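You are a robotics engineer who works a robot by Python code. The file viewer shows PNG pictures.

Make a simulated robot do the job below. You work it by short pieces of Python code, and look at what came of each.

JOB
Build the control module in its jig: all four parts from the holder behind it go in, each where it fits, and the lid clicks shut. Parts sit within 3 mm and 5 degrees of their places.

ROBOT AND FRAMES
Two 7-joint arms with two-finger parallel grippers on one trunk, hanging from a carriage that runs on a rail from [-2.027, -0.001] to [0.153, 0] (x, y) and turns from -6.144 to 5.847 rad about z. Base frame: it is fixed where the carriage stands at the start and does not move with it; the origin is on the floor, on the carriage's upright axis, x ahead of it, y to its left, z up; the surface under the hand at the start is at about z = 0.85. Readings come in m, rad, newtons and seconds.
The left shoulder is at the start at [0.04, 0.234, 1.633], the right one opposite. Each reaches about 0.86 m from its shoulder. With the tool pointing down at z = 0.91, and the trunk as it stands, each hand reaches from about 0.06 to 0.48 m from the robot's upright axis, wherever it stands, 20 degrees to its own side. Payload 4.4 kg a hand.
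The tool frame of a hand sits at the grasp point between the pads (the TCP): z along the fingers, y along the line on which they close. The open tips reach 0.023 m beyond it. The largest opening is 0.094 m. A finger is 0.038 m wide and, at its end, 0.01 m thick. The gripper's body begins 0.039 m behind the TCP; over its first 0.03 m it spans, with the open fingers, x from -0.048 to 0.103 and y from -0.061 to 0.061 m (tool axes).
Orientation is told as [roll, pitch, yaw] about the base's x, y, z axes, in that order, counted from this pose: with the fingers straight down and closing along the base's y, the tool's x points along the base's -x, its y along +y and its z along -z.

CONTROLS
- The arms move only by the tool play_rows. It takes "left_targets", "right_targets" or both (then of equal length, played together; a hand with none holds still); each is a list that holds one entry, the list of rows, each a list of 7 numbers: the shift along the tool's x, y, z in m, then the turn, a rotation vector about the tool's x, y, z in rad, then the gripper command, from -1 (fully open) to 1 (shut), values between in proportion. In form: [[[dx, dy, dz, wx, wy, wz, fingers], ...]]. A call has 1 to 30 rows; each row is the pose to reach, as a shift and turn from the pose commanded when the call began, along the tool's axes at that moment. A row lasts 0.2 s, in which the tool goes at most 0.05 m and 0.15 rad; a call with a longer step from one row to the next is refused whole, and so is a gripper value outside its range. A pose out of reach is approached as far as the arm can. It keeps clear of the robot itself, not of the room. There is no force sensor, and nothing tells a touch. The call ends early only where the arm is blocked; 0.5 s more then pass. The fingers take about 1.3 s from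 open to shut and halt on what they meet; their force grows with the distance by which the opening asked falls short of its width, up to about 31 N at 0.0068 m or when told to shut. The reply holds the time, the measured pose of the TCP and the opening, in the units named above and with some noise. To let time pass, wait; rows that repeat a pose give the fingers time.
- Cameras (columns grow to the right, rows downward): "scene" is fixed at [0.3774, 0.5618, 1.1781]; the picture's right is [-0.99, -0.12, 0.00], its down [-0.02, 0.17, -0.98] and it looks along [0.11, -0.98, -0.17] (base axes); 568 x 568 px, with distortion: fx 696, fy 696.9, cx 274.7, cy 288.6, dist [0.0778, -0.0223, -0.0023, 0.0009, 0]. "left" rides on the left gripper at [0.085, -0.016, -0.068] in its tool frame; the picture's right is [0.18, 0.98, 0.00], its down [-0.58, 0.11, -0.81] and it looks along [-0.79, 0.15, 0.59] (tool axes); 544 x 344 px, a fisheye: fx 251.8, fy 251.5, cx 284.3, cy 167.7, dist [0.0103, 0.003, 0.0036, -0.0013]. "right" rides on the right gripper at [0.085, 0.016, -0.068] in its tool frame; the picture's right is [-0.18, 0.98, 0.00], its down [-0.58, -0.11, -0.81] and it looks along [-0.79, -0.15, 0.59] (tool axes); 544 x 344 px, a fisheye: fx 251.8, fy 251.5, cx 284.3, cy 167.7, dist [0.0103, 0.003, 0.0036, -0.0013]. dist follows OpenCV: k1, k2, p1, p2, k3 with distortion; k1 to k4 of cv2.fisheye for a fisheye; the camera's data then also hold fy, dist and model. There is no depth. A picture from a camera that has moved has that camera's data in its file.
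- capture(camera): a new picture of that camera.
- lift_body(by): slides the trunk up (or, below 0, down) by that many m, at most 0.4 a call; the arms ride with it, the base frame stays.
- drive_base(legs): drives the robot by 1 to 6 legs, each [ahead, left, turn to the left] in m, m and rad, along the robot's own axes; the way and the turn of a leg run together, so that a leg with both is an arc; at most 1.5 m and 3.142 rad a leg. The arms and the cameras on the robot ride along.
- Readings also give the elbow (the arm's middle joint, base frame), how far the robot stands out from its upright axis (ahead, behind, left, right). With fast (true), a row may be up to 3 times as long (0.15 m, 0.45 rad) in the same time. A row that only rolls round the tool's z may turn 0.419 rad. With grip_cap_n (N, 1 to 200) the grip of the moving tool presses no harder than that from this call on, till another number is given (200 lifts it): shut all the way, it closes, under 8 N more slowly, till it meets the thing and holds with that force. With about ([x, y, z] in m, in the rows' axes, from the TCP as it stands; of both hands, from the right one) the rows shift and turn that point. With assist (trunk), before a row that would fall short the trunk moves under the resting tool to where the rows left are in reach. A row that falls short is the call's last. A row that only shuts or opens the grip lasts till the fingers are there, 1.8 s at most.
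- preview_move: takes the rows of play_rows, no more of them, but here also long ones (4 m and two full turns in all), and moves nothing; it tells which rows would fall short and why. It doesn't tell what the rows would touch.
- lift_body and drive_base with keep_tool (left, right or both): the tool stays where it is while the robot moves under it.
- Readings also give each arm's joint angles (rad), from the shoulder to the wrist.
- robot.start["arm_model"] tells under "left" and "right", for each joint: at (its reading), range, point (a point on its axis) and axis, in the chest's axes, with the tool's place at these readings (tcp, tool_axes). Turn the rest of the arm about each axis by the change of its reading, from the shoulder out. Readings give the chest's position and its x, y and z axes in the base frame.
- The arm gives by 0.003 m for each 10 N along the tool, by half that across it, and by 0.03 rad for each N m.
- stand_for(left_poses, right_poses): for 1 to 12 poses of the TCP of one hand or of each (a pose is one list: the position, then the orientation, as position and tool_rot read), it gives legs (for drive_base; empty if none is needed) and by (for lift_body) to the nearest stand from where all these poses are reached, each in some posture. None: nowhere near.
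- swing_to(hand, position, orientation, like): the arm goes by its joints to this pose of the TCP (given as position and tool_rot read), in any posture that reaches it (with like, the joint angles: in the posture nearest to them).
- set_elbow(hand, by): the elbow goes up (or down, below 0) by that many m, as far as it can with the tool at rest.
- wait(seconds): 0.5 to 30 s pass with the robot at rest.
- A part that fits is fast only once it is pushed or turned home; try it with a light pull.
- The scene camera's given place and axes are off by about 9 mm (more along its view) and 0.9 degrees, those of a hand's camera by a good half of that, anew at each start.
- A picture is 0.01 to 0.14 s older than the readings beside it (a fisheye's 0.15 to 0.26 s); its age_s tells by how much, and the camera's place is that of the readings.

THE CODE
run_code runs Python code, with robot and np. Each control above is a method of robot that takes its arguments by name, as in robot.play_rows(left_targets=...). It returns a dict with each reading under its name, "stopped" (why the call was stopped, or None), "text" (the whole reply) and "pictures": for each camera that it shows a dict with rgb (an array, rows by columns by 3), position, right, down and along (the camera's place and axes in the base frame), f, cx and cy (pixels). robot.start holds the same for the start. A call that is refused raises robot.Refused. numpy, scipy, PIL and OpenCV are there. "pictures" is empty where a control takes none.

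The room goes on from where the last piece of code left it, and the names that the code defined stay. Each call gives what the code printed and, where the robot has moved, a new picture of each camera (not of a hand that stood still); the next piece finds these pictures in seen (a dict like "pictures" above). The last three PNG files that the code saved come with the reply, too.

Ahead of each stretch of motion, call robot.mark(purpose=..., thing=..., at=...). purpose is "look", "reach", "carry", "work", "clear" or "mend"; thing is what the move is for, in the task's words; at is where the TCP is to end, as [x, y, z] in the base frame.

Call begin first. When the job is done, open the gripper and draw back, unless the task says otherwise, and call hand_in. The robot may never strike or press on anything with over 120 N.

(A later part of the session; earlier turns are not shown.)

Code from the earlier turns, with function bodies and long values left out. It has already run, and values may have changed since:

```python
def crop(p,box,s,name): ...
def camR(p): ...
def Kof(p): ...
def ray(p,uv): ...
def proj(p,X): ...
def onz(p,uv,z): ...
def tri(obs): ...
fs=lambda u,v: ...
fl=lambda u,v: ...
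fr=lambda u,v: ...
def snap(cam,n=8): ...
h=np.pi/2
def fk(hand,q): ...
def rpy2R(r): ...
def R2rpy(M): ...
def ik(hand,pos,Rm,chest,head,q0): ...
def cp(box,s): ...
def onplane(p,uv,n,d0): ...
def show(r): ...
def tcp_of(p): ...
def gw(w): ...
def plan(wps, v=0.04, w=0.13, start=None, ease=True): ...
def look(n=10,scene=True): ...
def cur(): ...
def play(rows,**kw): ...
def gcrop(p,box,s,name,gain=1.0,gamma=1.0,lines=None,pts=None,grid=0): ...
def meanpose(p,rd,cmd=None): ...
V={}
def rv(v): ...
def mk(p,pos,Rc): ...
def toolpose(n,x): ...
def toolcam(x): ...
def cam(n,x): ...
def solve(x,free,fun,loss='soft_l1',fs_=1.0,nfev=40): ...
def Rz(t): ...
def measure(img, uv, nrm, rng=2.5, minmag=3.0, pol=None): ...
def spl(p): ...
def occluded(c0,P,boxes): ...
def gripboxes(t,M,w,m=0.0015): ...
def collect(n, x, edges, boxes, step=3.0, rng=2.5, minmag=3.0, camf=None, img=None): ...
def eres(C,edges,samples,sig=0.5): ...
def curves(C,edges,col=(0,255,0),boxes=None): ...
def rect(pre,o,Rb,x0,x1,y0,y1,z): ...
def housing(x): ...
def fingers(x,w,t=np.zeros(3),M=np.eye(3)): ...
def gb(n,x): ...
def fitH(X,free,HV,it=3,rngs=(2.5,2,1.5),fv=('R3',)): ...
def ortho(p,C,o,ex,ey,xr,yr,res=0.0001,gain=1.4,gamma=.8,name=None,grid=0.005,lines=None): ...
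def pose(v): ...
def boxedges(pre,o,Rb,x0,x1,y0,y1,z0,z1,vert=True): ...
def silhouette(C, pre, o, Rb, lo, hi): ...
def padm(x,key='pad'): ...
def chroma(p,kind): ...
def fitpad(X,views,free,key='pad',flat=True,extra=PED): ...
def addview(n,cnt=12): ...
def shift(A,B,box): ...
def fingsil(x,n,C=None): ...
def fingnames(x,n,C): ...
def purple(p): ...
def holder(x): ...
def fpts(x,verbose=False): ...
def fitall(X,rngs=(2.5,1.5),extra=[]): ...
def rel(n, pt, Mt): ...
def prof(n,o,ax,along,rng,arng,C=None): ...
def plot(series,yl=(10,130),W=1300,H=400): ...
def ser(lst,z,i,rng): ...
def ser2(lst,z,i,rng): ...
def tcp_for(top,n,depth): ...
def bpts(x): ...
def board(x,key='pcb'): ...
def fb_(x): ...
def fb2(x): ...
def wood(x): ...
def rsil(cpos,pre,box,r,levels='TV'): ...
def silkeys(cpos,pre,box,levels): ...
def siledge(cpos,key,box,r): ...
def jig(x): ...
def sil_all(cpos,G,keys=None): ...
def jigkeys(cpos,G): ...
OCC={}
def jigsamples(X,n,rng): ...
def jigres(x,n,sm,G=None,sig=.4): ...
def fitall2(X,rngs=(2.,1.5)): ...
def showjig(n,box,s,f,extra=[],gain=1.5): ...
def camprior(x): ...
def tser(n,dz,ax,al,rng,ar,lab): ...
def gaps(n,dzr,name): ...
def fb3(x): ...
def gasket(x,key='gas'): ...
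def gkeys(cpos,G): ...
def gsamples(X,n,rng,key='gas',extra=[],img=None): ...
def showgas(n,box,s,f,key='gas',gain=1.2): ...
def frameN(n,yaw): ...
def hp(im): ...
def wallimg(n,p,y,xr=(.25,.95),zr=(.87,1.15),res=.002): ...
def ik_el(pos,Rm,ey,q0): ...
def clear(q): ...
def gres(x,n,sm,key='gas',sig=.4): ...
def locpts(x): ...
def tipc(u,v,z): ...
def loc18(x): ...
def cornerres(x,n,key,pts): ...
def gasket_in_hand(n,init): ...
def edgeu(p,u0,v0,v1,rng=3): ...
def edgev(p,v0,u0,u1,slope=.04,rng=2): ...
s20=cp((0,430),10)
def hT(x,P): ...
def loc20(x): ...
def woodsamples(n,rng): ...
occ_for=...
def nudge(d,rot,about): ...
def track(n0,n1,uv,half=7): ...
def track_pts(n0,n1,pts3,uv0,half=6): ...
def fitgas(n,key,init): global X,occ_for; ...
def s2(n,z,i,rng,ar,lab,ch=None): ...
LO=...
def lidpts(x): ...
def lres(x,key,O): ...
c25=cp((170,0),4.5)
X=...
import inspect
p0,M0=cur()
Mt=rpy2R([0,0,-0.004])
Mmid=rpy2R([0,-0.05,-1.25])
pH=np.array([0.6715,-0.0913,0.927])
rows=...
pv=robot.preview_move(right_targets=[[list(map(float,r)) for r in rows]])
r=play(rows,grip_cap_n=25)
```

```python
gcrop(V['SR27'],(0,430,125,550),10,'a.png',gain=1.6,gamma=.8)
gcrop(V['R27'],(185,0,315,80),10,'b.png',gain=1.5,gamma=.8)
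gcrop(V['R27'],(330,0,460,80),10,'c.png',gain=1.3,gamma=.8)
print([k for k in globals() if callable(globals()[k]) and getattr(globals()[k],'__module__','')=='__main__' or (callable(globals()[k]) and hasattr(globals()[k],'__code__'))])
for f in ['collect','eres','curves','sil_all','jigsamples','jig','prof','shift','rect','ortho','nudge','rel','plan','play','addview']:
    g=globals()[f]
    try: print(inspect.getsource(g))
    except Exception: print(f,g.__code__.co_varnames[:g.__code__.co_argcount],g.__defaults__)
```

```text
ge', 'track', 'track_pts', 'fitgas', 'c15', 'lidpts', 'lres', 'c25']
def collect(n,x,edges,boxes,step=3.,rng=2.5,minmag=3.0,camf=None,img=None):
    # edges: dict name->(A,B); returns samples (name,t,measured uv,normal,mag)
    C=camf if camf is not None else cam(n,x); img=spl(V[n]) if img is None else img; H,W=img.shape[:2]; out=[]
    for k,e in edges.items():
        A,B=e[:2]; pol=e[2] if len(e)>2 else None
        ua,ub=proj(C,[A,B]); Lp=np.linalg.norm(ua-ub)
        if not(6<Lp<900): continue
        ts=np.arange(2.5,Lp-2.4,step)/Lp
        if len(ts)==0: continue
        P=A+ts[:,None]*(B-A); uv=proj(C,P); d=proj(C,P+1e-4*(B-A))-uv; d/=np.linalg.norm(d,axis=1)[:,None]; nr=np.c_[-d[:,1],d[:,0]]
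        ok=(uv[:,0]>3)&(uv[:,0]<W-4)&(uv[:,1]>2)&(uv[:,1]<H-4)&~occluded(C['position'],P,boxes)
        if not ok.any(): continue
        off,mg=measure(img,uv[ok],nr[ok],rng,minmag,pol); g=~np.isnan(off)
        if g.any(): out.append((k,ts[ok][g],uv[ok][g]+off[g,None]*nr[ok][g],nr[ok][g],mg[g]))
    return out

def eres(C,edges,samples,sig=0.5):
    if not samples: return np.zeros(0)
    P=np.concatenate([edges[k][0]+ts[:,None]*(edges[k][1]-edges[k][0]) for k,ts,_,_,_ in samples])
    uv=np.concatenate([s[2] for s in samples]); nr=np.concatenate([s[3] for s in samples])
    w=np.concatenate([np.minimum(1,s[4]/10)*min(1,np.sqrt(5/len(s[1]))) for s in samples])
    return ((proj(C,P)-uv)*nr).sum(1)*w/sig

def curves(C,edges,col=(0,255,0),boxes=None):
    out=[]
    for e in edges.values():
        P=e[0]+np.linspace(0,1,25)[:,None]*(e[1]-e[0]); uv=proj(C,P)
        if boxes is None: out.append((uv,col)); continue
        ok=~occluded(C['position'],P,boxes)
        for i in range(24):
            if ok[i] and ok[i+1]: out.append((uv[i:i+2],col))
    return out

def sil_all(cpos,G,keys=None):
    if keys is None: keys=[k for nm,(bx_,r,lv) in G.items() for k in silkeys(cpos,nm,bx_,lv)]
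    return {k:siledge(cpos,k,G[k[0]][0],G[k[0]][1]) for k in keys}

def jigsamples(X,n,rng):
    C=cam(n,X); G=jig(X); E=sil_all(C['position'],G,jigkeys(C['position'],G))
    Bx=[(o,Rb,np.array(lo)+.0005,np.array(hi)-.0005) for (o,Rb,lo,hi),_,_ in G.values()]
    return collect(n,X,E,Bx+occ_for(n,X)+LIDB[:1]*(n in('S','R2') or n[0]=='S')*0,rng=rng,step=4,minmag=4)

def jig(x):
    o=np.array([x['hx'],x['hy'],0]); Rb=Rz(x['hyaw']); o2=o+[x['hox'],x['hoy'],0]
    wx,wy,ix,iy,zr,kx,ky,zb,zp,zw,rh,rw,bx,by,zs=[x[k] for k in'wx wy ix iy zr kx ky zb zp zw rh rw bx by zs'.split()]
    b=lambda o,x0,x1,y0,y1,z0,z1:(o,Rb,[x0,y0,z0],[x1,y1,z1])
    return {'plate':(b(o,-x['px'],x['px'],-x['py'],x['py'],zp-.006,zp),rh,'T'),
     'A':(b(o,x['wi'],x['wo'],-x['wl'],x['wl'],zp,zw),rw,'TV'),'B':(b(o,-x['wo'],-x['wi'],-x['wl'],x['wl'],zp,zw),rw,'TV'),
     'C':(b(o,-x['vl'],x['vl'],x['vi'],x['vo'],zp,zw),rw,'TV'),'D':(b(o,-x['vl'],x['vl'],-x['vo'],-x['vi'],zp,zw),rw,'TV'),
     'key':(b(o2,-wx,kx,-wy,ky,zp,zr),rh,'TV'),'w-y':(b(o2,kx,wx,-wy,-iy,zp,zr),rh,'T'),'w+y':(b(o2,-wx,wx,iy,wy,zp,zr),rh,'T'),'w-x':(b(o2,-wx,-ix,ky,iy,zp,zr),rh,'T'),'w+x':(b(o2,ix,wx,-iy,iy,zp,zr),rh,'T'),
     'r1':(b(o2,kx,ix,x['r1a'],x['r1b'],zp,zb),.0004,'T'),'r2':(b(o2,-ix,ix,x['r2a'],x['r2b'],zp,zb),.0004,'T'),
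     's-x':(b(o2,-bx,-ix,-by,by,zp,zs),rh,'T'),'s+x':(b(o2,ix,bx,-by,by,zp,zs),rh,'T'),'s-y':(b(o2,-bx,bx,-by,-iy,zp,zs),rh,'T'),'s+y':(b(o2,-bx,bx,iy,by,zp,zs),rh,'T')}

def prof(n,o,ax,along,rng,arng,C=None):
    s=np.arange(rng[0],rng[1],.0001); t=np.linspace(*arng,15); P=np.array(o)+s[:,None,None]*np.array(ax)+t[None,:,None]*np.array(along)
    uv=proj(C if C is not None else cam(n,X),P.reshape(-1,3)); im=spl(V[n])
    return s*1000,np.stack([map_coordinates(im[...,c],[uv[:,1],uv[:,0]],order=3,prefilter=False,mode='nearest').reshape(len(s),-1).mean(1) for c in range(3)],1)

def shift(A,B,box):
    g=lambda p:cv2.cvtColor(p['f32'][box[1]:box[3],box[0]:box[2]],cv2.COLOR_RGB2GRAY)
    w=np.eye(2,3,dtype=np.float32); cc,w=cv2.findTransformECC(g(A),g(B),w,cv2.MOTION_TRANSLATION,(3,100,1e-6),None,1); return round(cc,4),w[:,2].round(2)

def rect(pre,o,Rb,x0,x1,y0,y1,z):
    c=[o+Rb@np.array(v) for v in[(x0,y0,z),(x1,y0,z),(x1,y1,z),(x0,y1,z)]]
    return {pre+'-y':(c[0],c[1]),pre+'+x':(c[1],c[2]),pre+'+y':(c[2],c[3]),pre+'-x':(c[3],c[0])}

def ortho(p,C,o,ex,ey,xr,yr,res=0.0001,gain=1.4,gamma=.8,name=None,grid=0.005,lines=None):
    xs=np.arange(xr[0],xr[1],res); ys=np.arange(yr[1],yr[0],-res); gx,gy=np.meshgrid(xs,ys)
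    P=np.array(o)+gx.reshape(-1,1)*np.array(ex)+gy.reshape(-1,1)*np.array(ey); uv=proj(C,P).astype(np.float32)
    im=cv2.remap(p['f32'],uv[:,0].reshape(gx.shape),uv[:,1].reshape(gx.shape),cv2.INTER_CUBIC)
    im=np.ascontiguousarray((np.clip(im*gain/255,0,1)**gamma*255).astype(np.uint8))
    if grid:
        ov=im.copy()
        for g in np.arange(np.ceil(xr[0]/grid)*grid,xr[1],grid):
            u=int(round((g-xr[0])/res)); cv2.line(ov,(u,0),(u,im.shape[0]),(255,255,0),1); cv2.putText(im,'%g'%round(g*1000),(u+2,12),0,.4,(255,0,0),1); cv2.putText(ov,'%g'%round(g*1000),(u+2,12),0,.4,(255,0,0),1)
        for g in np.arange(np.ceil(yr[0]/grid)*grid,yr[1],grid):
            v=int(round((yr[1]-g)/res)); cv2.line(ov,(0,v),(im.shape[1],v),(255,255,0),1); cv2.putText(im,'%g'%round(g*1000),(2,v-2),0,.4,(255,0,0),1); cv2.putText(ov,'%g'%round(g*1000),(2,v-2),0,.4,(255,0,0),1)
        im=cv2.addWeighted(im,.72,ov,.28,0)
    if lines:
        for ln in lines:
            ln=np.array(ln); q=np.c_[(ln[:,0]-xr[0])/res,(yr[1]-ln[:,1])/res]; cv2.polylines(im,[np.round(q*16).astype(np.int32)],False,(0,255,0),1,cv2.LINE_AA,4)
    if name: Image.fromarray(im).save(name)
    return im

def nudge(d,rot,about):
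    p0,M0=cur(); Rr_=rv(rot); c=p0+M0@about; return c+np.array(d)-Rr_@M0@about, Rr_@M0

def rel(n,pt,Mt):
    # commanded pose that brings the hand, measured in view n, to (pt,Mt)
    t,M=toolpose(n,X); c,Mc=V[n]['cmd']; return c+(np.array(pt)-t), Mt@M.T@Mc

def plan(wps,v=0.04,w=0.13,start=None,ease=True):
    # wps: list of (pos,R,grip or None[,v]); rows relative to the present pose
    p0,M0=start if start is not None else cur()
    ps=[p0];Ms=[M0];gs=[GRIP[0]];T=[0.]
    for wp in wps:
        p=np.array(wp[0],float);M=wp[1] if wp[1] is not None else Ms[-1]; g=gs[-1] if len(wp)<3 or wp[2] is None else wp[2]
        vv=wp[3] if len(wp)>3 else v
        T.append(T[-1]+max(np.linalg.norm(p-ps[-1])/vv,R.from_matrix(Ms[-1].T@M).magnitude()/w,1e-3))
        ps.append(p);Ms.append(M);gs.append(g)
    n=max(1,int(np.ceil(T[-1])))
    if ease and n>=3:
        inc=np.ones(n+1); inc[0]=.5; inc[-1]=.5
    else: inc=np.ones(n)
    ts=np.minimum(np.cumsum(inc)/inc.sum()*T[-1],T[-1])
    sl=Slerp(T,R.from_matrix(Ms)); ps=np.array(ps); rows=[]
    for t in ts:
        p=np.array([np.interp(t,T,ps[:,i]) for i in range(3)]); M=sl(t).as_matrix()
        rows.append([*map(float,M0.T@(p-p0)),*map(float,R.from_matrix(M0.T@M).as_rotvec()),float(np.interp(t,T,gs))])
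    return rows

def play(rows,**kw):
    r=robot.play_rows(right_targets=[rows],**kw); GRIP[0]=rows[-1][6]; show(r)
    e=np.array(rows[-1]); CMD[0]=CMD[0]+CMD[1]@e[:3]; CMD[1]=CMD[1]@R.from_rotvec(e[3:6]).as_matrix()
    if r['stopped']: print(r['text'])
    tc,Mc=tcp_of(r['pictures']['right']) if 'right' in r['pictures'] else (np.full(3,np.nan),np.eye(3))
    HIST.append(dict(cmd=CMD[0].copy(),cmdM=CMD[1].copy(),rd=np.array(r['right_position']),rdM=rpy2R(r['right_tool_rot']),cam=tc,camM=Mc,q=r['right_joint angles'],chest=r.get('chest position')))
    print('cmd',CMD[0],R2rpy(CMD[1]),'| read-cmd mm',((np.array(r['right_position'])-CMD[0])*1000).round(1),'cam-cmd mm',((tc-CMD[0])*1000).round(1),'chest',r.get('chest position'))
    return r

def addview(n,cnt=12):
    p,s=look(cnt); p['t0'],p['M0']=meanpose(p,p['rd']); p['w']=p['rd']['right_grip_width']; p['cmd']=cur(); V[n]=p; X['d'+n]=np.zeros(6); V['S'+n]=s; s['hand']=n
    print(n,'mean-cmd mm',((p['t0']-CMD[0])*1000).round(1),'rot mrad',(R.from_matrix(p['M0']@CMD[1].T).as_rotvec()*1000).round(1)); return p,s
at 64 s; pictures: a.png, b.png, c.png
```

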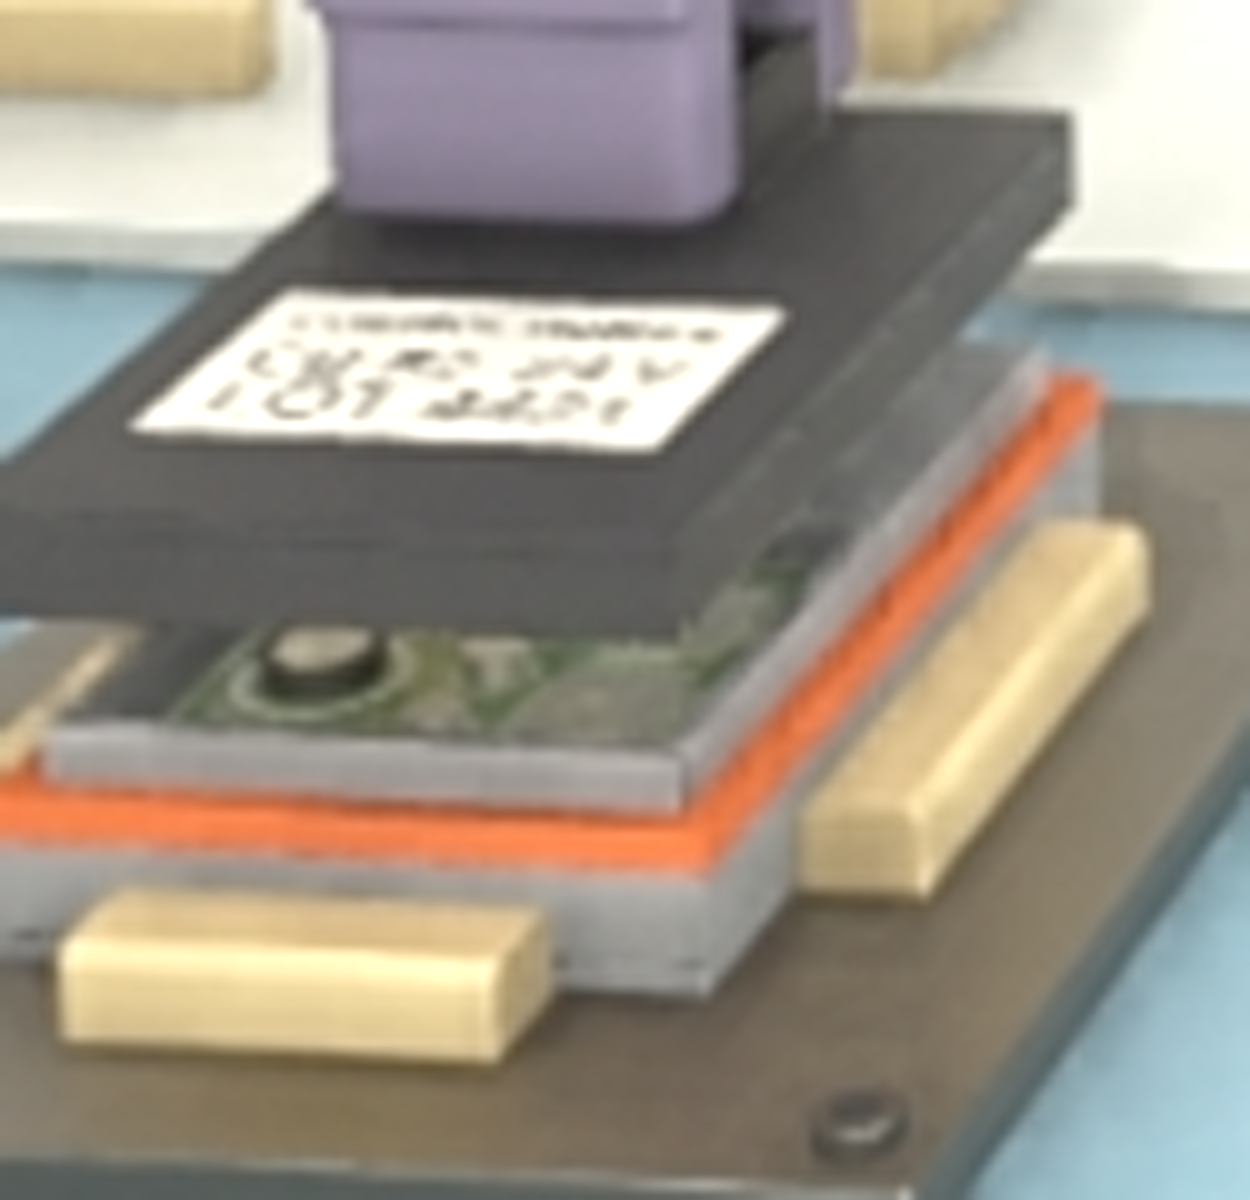

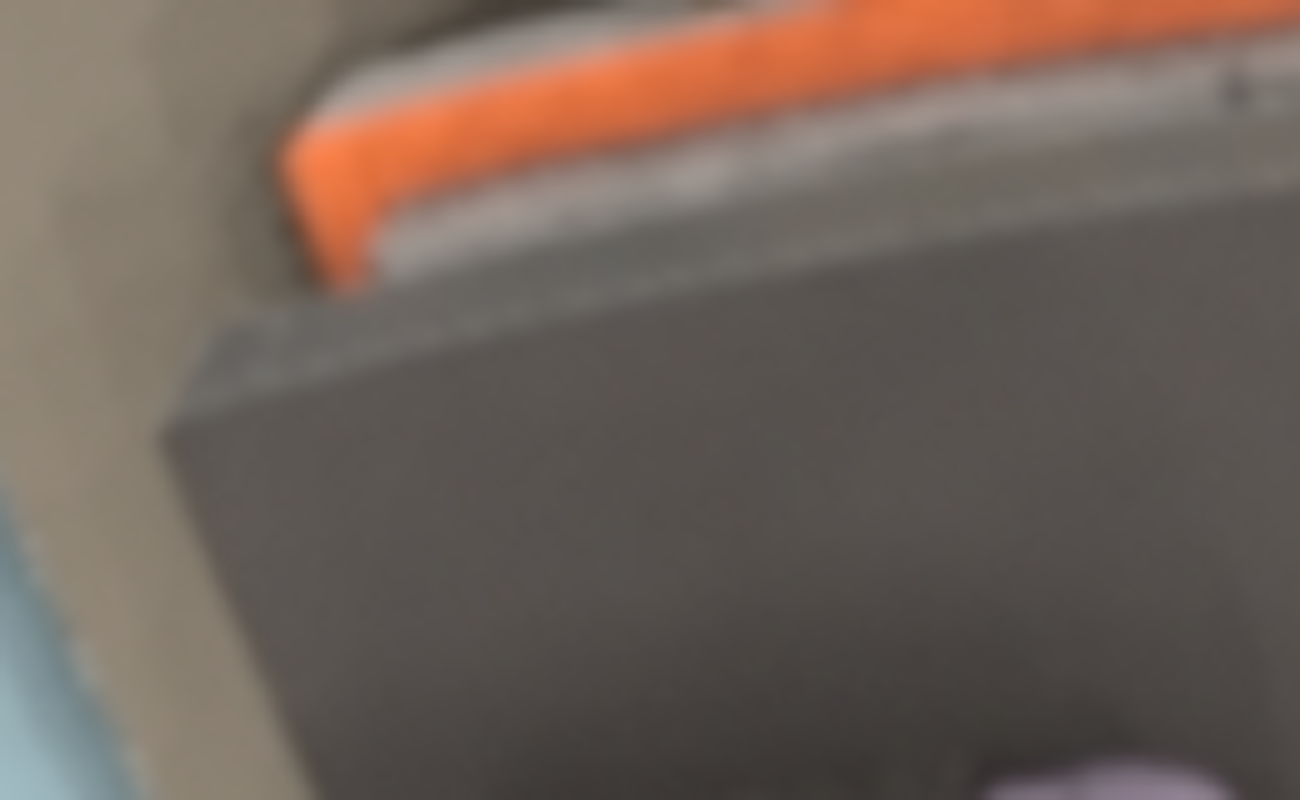

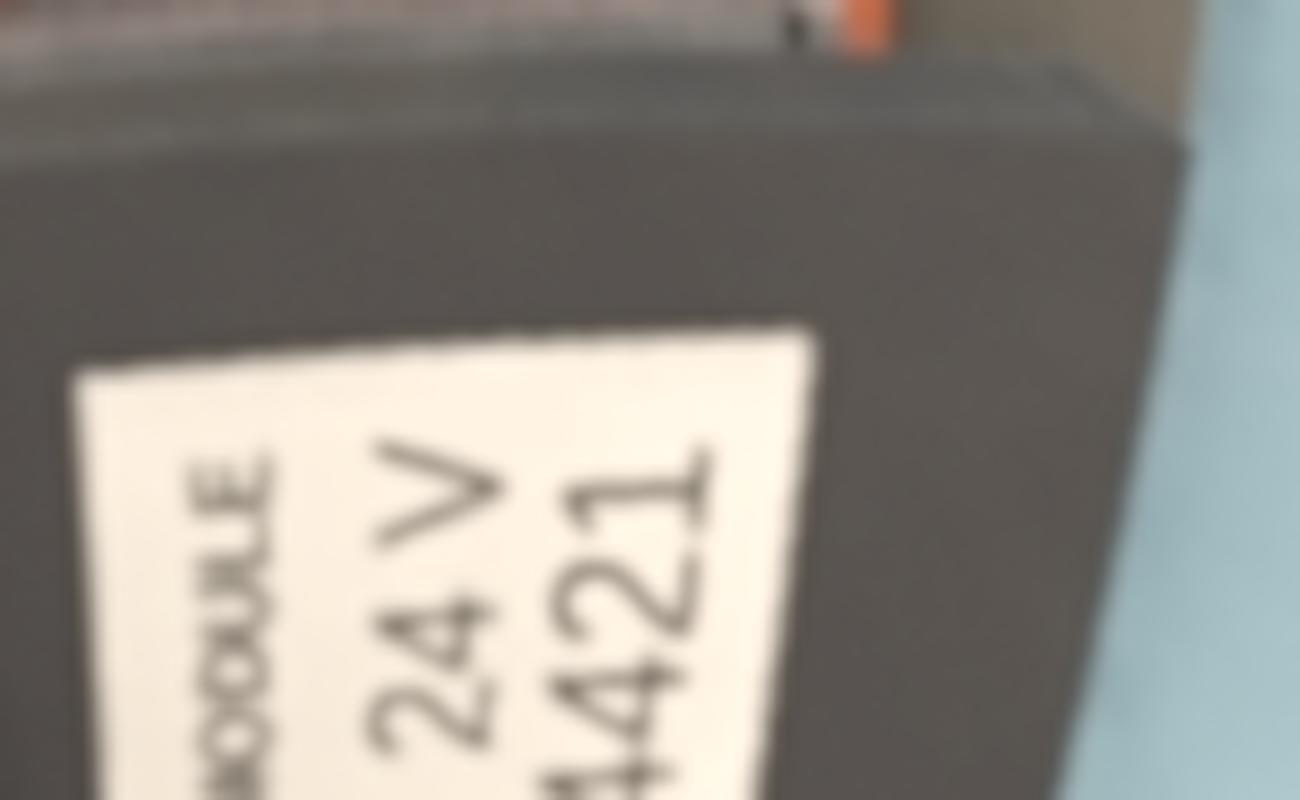

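```python
cb=cp((185,0),10); cc=cp((330,0),10)
O27={'SR27':dict(mp=s20(1072,113),bmp=s20(1073,208),pp=s20(680,545),bpp=s20(680,637),l1=s20(285,289),l2=s20(787,308),l3=s20(660,452),l4=s20(128,431)),
     'R27':dict(mp=cb(160,435),bmp=cb(225,332),pp=cc(1193,147),bpp=cc(1075,62),l2=cc(73,373),l3=cc(815,330),pm=c25(1138,578),l1=c25(773,576),l4=c25(1030,549))}
X['lid2']=np.array([0.664,-0.059,0.903,0,0,h])
Y=solve(X,['lid2','La','Lb','Lt','lab','dR27'],lambda x:np.r_[lres(x,'lid2',O27),x['dR27']/[.001,.001,.0008,.004,.004,.004]])
for k in ['lid2','La','Lb','Lt','lab','dR27']: print(k,np.round(np.array(Y[k])*1000,2),Y['_sd'][k].round(2))
print(np.round(lres(Y,'lid2',O27)*.5,2))
def lidE(x,key):
    o,Rb=pose(x[key]); P={k:o+Rb@np.array(v) for k,v in lidpts(x).items()}
    return {a+'_'+b:(P[a],P[b]) for a,b in [('mm','pm'),('pm','pp'),('pp','mp'),('mp','mm'),('bmp','bpp'),('bpp','bpm'),('mp','bmp'),('pp','bpp'),('l1','l2'),('l2','l3'),('l3','l4'),('l4','l1')]}
def hsE(x):
    o=np.array([x['hx']+x['hs'][0],x['hy']+x['hs'][1],0]); Rb=Rz(x['hyaw']+x['hs'][2])
    E=rect('rim',o,Rb,-x['wx'],x['wx'],-x['wy'],x['wy'],x['zr']); E.update(rect('wb',o,Rb,-x['wx'],x['wx'],-x['wy'],x['wy'],0.8728)); E.update(rect('gt',o,Rb,-.0341,.0341,-.05,.05,0.8728)); E.update(rect('gb',o,Rb,-.0341,.0341,-.05,.05,0.870))
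    E.update(rect('plate',np.array([x['hx'],x['hy'],0]),Rz(x['hyaw']),-x['px'],x['px'],-x['py'],x['py'],x['zp']))
    return E
for n,bx,s,nm in [('SR27',(0,430,125,550),10,'a.png'),('R27',(170,0,460,170),4.5,'b.png')]:
    C=cam(n,Y); gcrop(V[n],bx,s,nm,gain=1.3,gamma=.8,lines=curves(C,lidE(Y,'lid2'))+curves(C,hsE(Y),(255,255,0)))
print([k for k in X if k[0]=='H'],[X[k] for k in X if k[0]=='H'])
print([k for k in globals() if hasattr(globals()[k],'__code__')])
```

```text
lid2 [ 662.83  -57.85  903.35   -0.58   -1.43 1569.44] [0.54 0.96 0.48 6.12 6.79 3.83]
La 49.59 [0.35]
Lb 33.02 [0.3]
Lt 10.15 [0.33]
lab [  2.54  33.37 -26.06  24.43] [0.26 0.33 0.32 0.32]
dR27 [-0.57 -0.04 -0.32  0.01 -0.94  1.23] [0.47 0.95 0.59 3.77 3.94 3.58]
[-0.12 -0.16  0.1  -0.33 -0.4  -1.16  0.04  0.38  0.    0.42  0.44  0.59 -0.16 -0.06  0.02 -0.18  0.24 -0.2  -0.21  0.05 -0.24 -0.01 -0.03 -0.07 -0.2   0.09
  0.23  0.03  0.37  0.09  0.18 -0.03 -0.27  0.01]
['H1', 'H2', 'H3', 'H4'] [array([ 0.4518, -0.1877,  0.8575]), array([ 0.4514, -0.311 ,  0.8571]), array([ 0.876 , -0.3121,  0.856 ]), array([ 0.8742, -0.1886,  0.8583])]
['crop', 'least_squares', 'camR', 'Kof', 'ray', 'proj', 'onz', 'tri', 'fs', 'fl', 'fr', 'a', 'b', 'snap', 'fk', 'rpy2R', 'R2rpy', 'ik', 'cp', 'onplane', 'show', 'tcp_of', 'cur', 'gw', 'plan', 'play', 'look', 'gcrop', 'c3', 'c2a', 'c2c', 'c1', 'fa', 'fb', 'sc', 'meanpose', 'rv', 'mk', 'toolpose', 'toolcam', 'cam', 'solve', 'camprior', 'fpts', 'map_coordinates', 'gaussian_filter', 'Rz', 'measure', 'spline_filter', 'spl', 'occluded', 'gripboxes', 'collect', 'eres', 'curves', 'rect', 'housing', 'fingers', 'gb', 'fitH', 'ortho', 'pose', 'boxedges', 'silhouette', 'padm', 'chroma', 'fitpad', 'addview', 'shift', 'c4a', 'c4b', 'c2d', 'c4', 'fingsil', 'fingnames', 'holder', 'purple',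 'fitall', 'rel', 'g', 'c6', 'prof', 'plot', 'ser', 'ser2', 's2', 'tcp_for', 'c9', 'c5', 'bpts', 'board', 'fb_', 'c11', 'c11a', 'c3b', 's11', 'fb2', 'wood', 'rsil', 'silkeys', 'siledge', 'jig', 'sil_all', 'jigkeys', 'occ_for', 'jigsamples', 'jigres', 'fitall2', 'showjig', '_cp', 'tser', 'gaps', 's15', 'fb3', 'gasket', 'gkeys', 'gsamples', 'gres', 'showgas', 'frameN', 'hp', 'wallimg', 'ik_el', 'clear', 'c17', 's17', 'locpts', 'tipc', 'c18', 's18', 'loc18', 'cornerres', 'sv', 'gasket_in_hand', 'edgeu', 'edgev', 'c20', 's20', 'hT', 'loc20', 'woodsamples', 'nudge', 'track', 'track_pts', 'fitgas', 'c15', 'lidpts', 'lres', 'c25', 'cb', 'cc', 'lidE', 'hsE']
at 64 s; pictures: a.png, b.png
```

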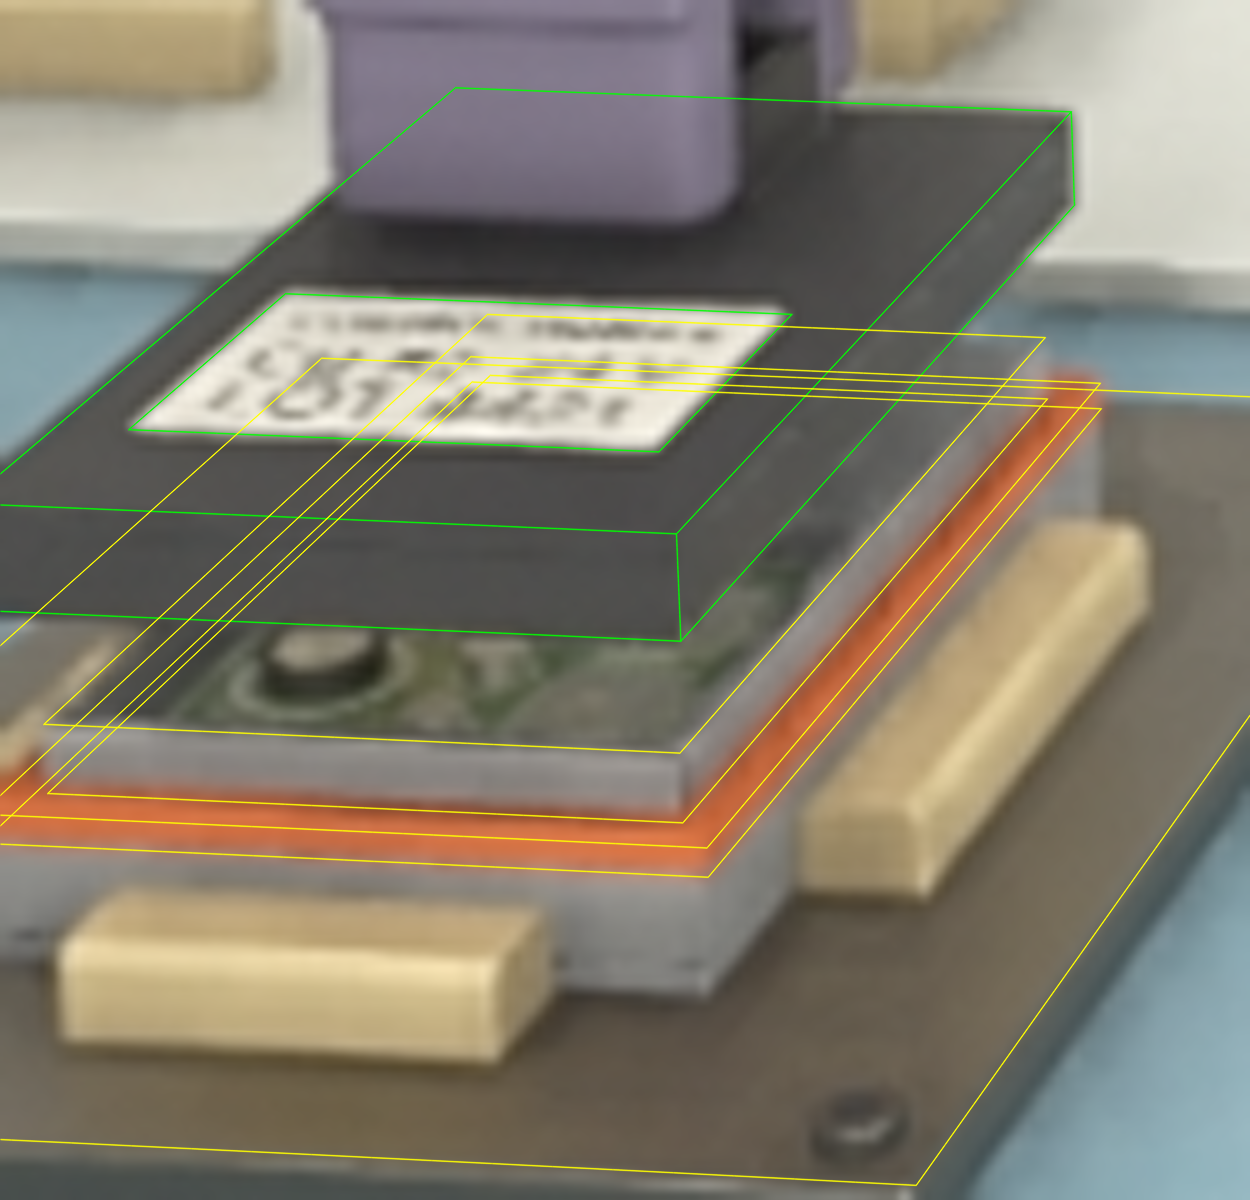

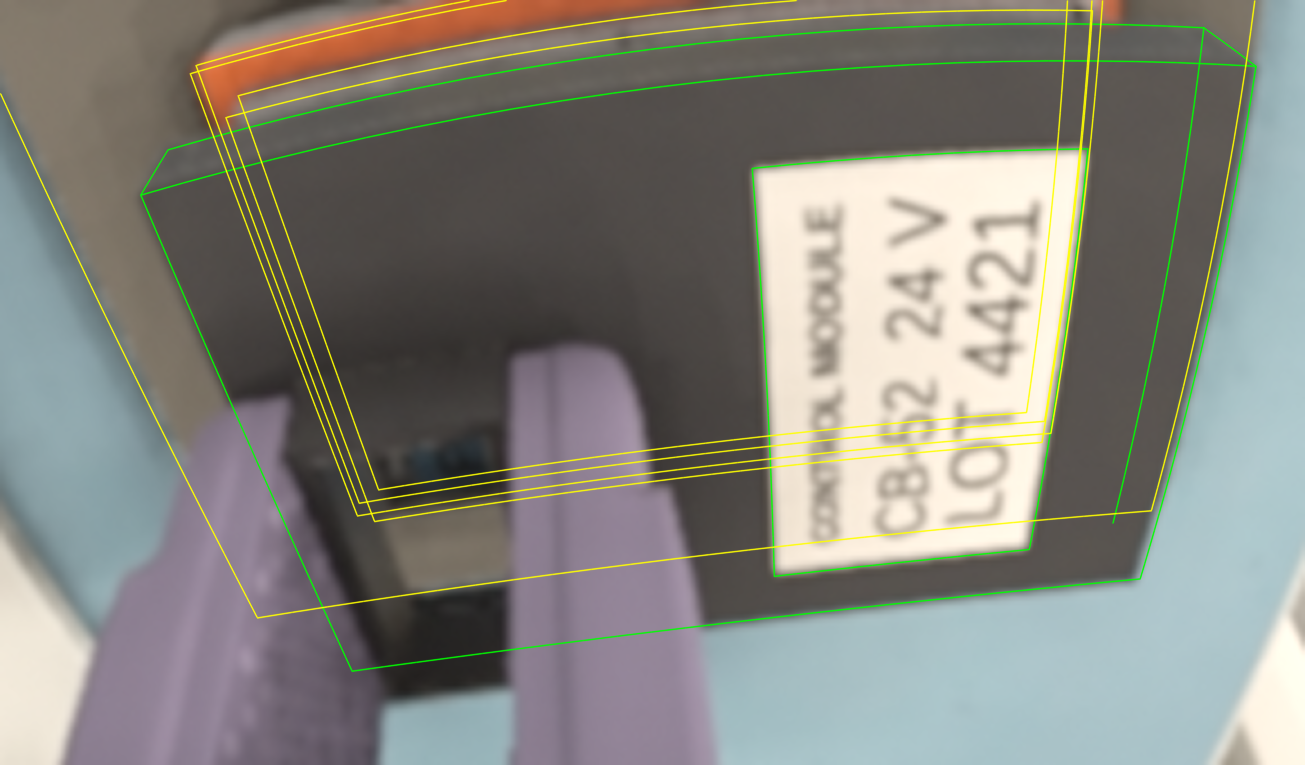

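```python
for k in ['lid2','La','Lb','Lt','lab','dR27']: X[k]=Y[k]
def lidbox(x,key,m=0.0004):
    o,Rb=pose(x[key]); return (o,Rb,np.array([-x['La']+m,-x['Lb']+m,-x['Lt']+m]),np.array([x['La']-m,x['Lb']-m,-m]))
def showsamples(n,sm,bx,s,nm,lines=None):
    gcrop(V[n],bx,s,nm,gain=1.3,gamma=.8,lines=lines,pts=np.concatenate([q[2] for q in sm]))
SM={}
for n in ['R27','SR27']:
    gbx=occ_for(n,X)
    E=lidE(X,'lid2')
    keys=['mm_pm','pm_pp','mp_mm','bmp_bpp','l1_l2','l2_l3','l3_l4','l4_l1','pp_mp'] if n=='R27' else ['mm_pm','mp_mm','bmp_bpp','bpp_bpm','mp_bmp','l1_l2','l2_l3','l3_l4','l4_l1']
    SM[n]=collect(n,X,{k:E[k] for k in keys},gbx,step=2.,rng=2.0,minmag=3.)
    print(n,[(q[0],len(q[1]),round(float(np.median(q[4])),1)) for q in SM[n]])
showsamples('SR27',SM['SR27'],(0,430,125,550),10,'a.png'); showsamples('R27',SM['R27'],(170,0,460,170),4.5,'b.png')
```

```text
R27 [('mm_pm', 43, 29.9), ('pm_pp', 56, 27.5), ('mp_mm', 18, 9.9), ('bmp_bpp', 100, 6.3), ('l1_l2', 43, 47.4), ('l2_l3', 35, 48.8), ('l3_l4', 43, 50.4), ('l4_l1', 27, 47.1), ('pp_mp', 100, 5.0)]
SR27 [('mm_pm', 17, 37.9), ('mp_mm', 9, 40.2), ('bmp_bpp', 25, 9.6), ('bpp_bpm', 31, 17.0), ('mp_bmp', 3, 55.3), ('l1_l2', 23, 74.5), ('l2_l3', 8, 79.8), ('l3_l4', 25, 78.1), ('l4_l1', 8, 76.6)]
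at 64 s; pictures: a.png, b.png
```

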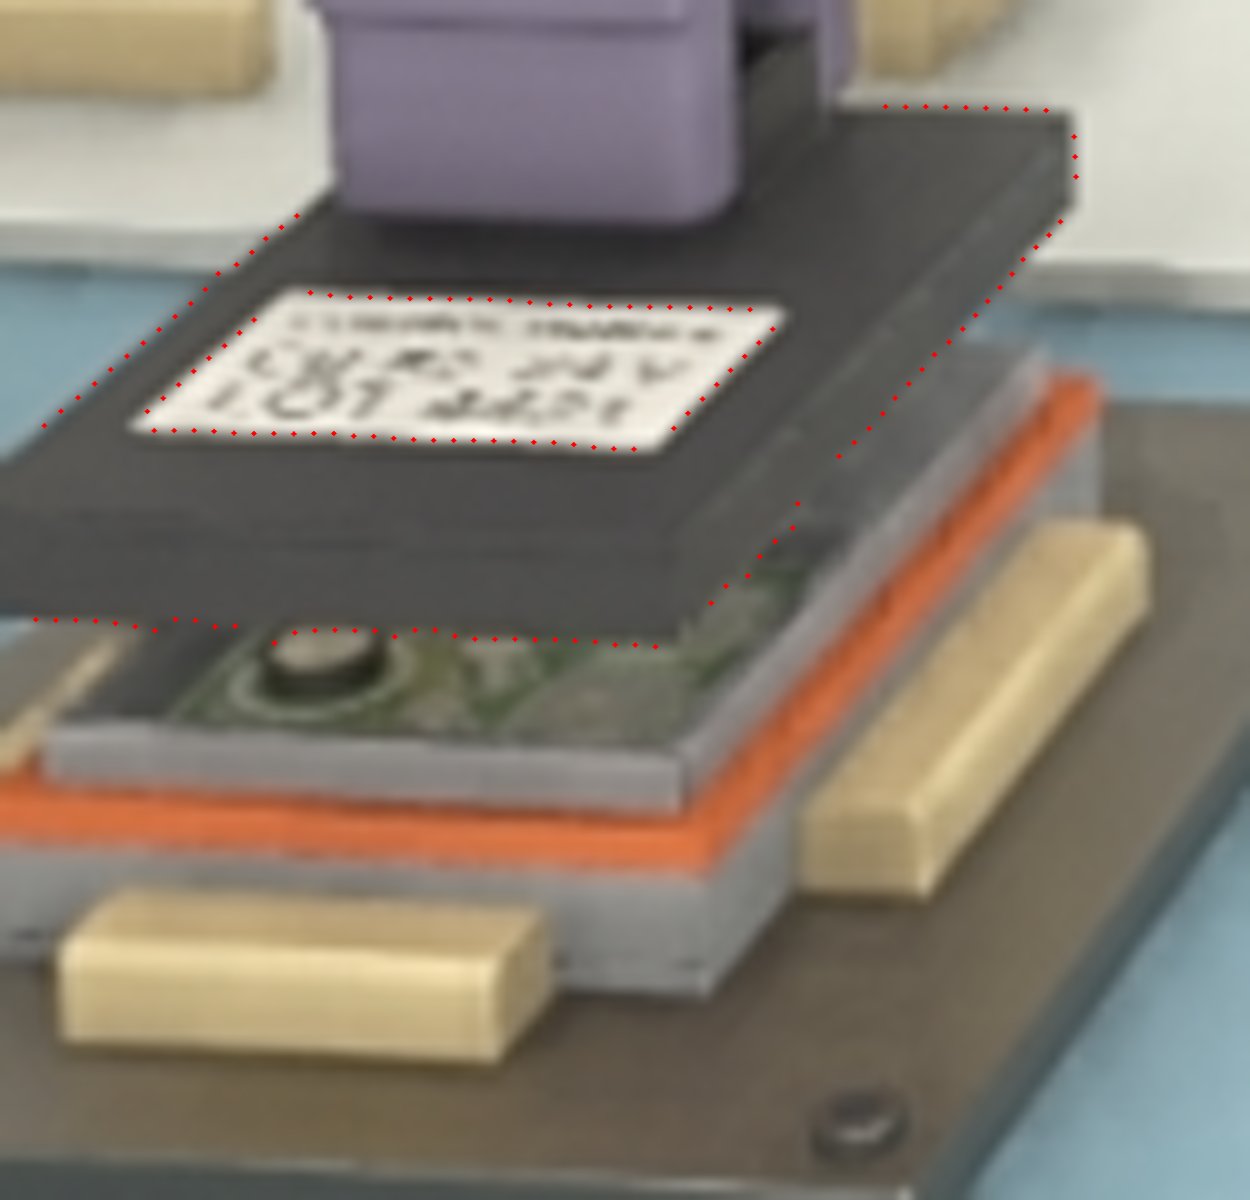

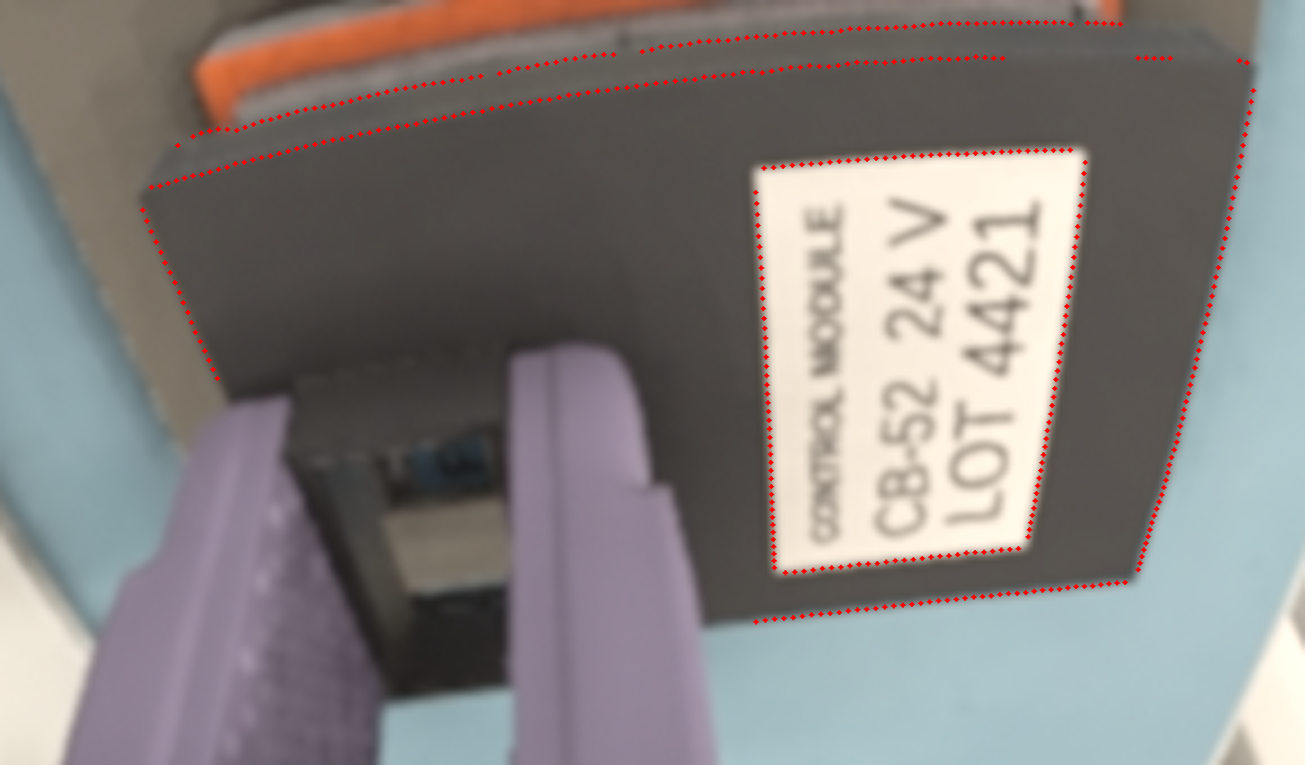

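```python
print('housing shift in scene since R24',shift(V['SR24'],V['SR27'],(5,503,80,530)))
def hsamples(n,key,rng=3.5):
    Bx=occ_for(n,X)+[lidbox(X,key,-0.0012)]
    E=hsE(X)
    if n[0]=='R': keys=['plate-y','plate+y','gt-y','gt+y','rim-y','rim+y','wb-x','gb-x']
    return collect(n,X,{k:E[k] for k in keys},Bx,step=2.,rng=rng,minmag=3.)
HS={'R27':hsamples('R27','lid2')}
print([(q[0],len(q[1]),round(float(np.median(q[4])),1)) for q in HS['R27']])
def fit27(x):
    r=[eres(cam(n,x),lidE(x,'lid2'),SM[n],.3) for n in ['R27','SR27']]
    r.append(eres(cam('R27',x),hsE(x),HS['R27'],.4))
    r.append(x['dR27']/[.0015,.0015,.001,.004,.004,.004])
    return np.concatenate(r)
Y=solve(X,['lid2','La','Lb','Lt','lab','dR27'],fit27)
for k in ['lid2','La','Lb','Lt','lab','dR27']: print(k,np.round(np.array(Y[k])*1000,2),Y['_sd'][k].round(2))
for n in ['R27','SR27']:
    for q in SM[n]:
        e=eres(cam(n,Y),lidE(Y,'lid2'),[q],1.); w=np.minimum(1,q[4]/10)*min(1,np.sqrt(5/len(q[1]))); print(n,q[0],np.round(np.mean(e/w),2),np.round(np.std(e/w),2))
for q in HS['R27']:
    e=eres(cam('R27',Y),hsE(Y),[q],1.); w=np.minimum(1,q[4]/10)*min(1,np.sqrt(5/len(q[1]))); print(q[0],np.round(np.mean(e/w),2),np.round(np.std(e/w),2))
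C=cam('R27',Y); showsamples('R27',HS['R27'],(160,0,460,110),5,'a.png',lines=curves(C,hsE(Y),(255,255,0),[lidbox(Y,'lid2')]))
```

```text
housing shift in scene since R24 (0.9203, array([0.01, 0.4 ], dtype=float32))
[('plate-y', 49, 5.6), ('plate+y', 3, 13.1), ('gt-y', 4, 17.9), ('wb-x', 48, 9.9), ('gb-x', 24, 12.7)]
lid2 [ 663.81  -58.95  902.98   -1.41    2.02 1562.85] [0.16 0.18 0.13 2.57 3.69 2.81]
La 49.77 [0.1]
Lb 33.41 [0.13]
Lt 10.55 [0.18]
lab [  2.85  33.4  -25.66  24.66] [0.12 0.12 0.13 0.15]
dR27 [ 0.   -0.97 -0.58  1.56 -1.41 -1.44] [0.17 0.29 0.25 2.86 2.67 2.34]
R27 mm_pm 0.08 0.06
R27 pm_pp 0.07 0.18
R27 mp_mm -0.04 0.15
R27 bmp_bpp -0.34 0.29
R27 l1_l2 -0.03 0.06
R27 l2_l3 0.02 0.07
R27 l3_l4 0.03 0.05
R27 l4_l1 0.0 0.07
R27 pp_mp -0.61 0.23
SR27 mm_pm -0.16 0.13
SR27 mp_mm 0.23 0.09
SR27 bmp_bpp -0.14 0.35
SR27 bpp_bpm 0.22 0.36
SR27 mp_bmp 0.08 0.01
SR27 l1_l2 0.14 0.11
SR27 l2_l3 -0.04 0.05
SR27 l3_l4 -0.15 0.13
SR27 l4_l1 -0.0 0.03
plate-y -0.36 1.05
plate+y -0.25 0.08
gt-y -0.07 0.03
wb-x 0.39 0.91
gb-x -0.16 0.64
at 64 s; pictures: a.png
```

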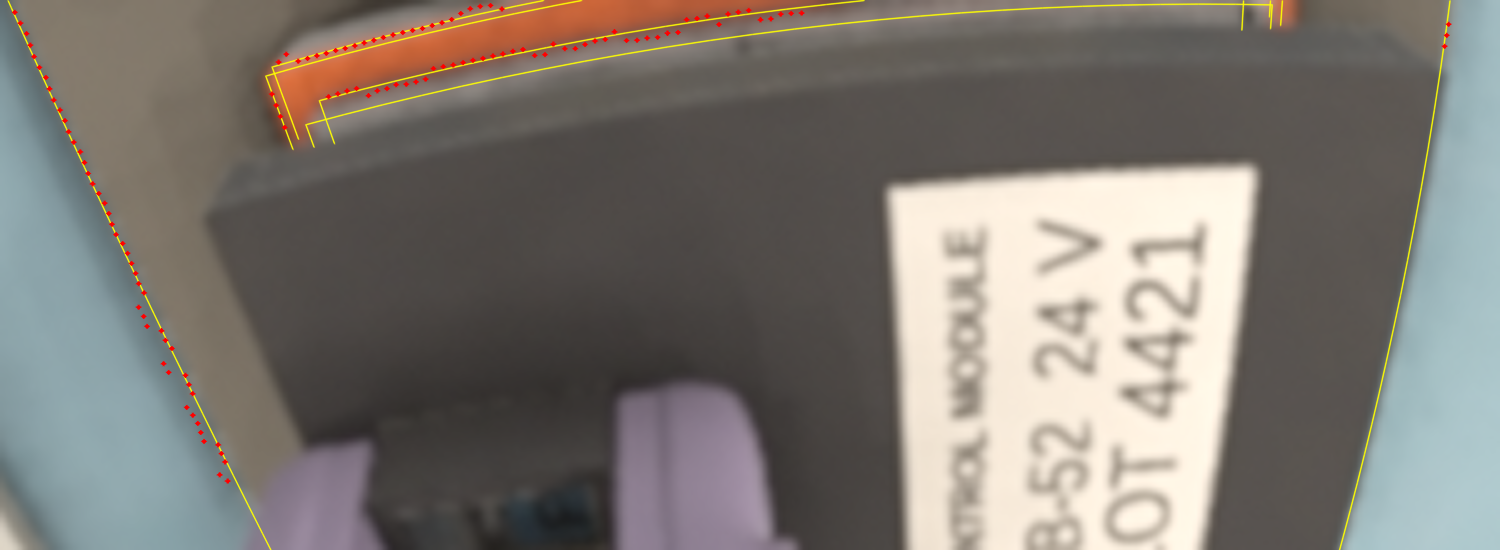

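```python
for k in ['lid2','La','Lb','Lt','lab','dR27']: X[k]=Y[k]
t,M=toolpose('R27',X); o,Rb=pose(X['lid2']); LIDT=(M.T@(o-t),M.T@Rb); print('lid in tool',LIDT)
p,M=nudge([-0.001,-0.00085,-0.0105],[0.001,-0.001,0.004],LIDT[0])
r=play(plan([(p,M,None,0.005)]))
addview('R28',10)
gcrop(V['SR28'],(0,430,125,550),10,'a.png',gain=1.4,gamma=.8)
gcrop(V['R28'],(170,0,460,170),4.5,'b.png',gain=1.3,gamma=.8)
```

```text
lid in tool (array([0.0089, 0.032 , 0.0248]), array([[-0.0034,  1.    , -0.0025],
       [ 1.    ,  0.0034,  0.0013],
       [ 0.0013, -0.0025, -1.    ]]))
stopped None | t 65.4 | pos [0.6713, -0.0927, 0.9173] rot [-0.003, 0.0, -0.004] w 0.0199 | elbow [0.3847, -0.181, 1.2042] q [0.236, 0.049, 0.002, 1.033, 0.047, -1.269, 0.321]
cmd [ 0.6706 -0.0921  0.9165] [ 0.001 -0.001 -0.   ] | read-cmd mm [ 0.7 -0.6  0.8] cam-cmd mm [nan nan nan] chest [0.1514, -0.0, 1.5626]
tcp [ 0.6701 -0.0902  0.9187] [-0.0008 -0.0001 -0.0033]
R28 mean-cmd mm [0.1 0.7 1.5] rot mrad [-2.9  1.  -3.6]
at 65 s; pictures: scene, right, a.png, b.png
```

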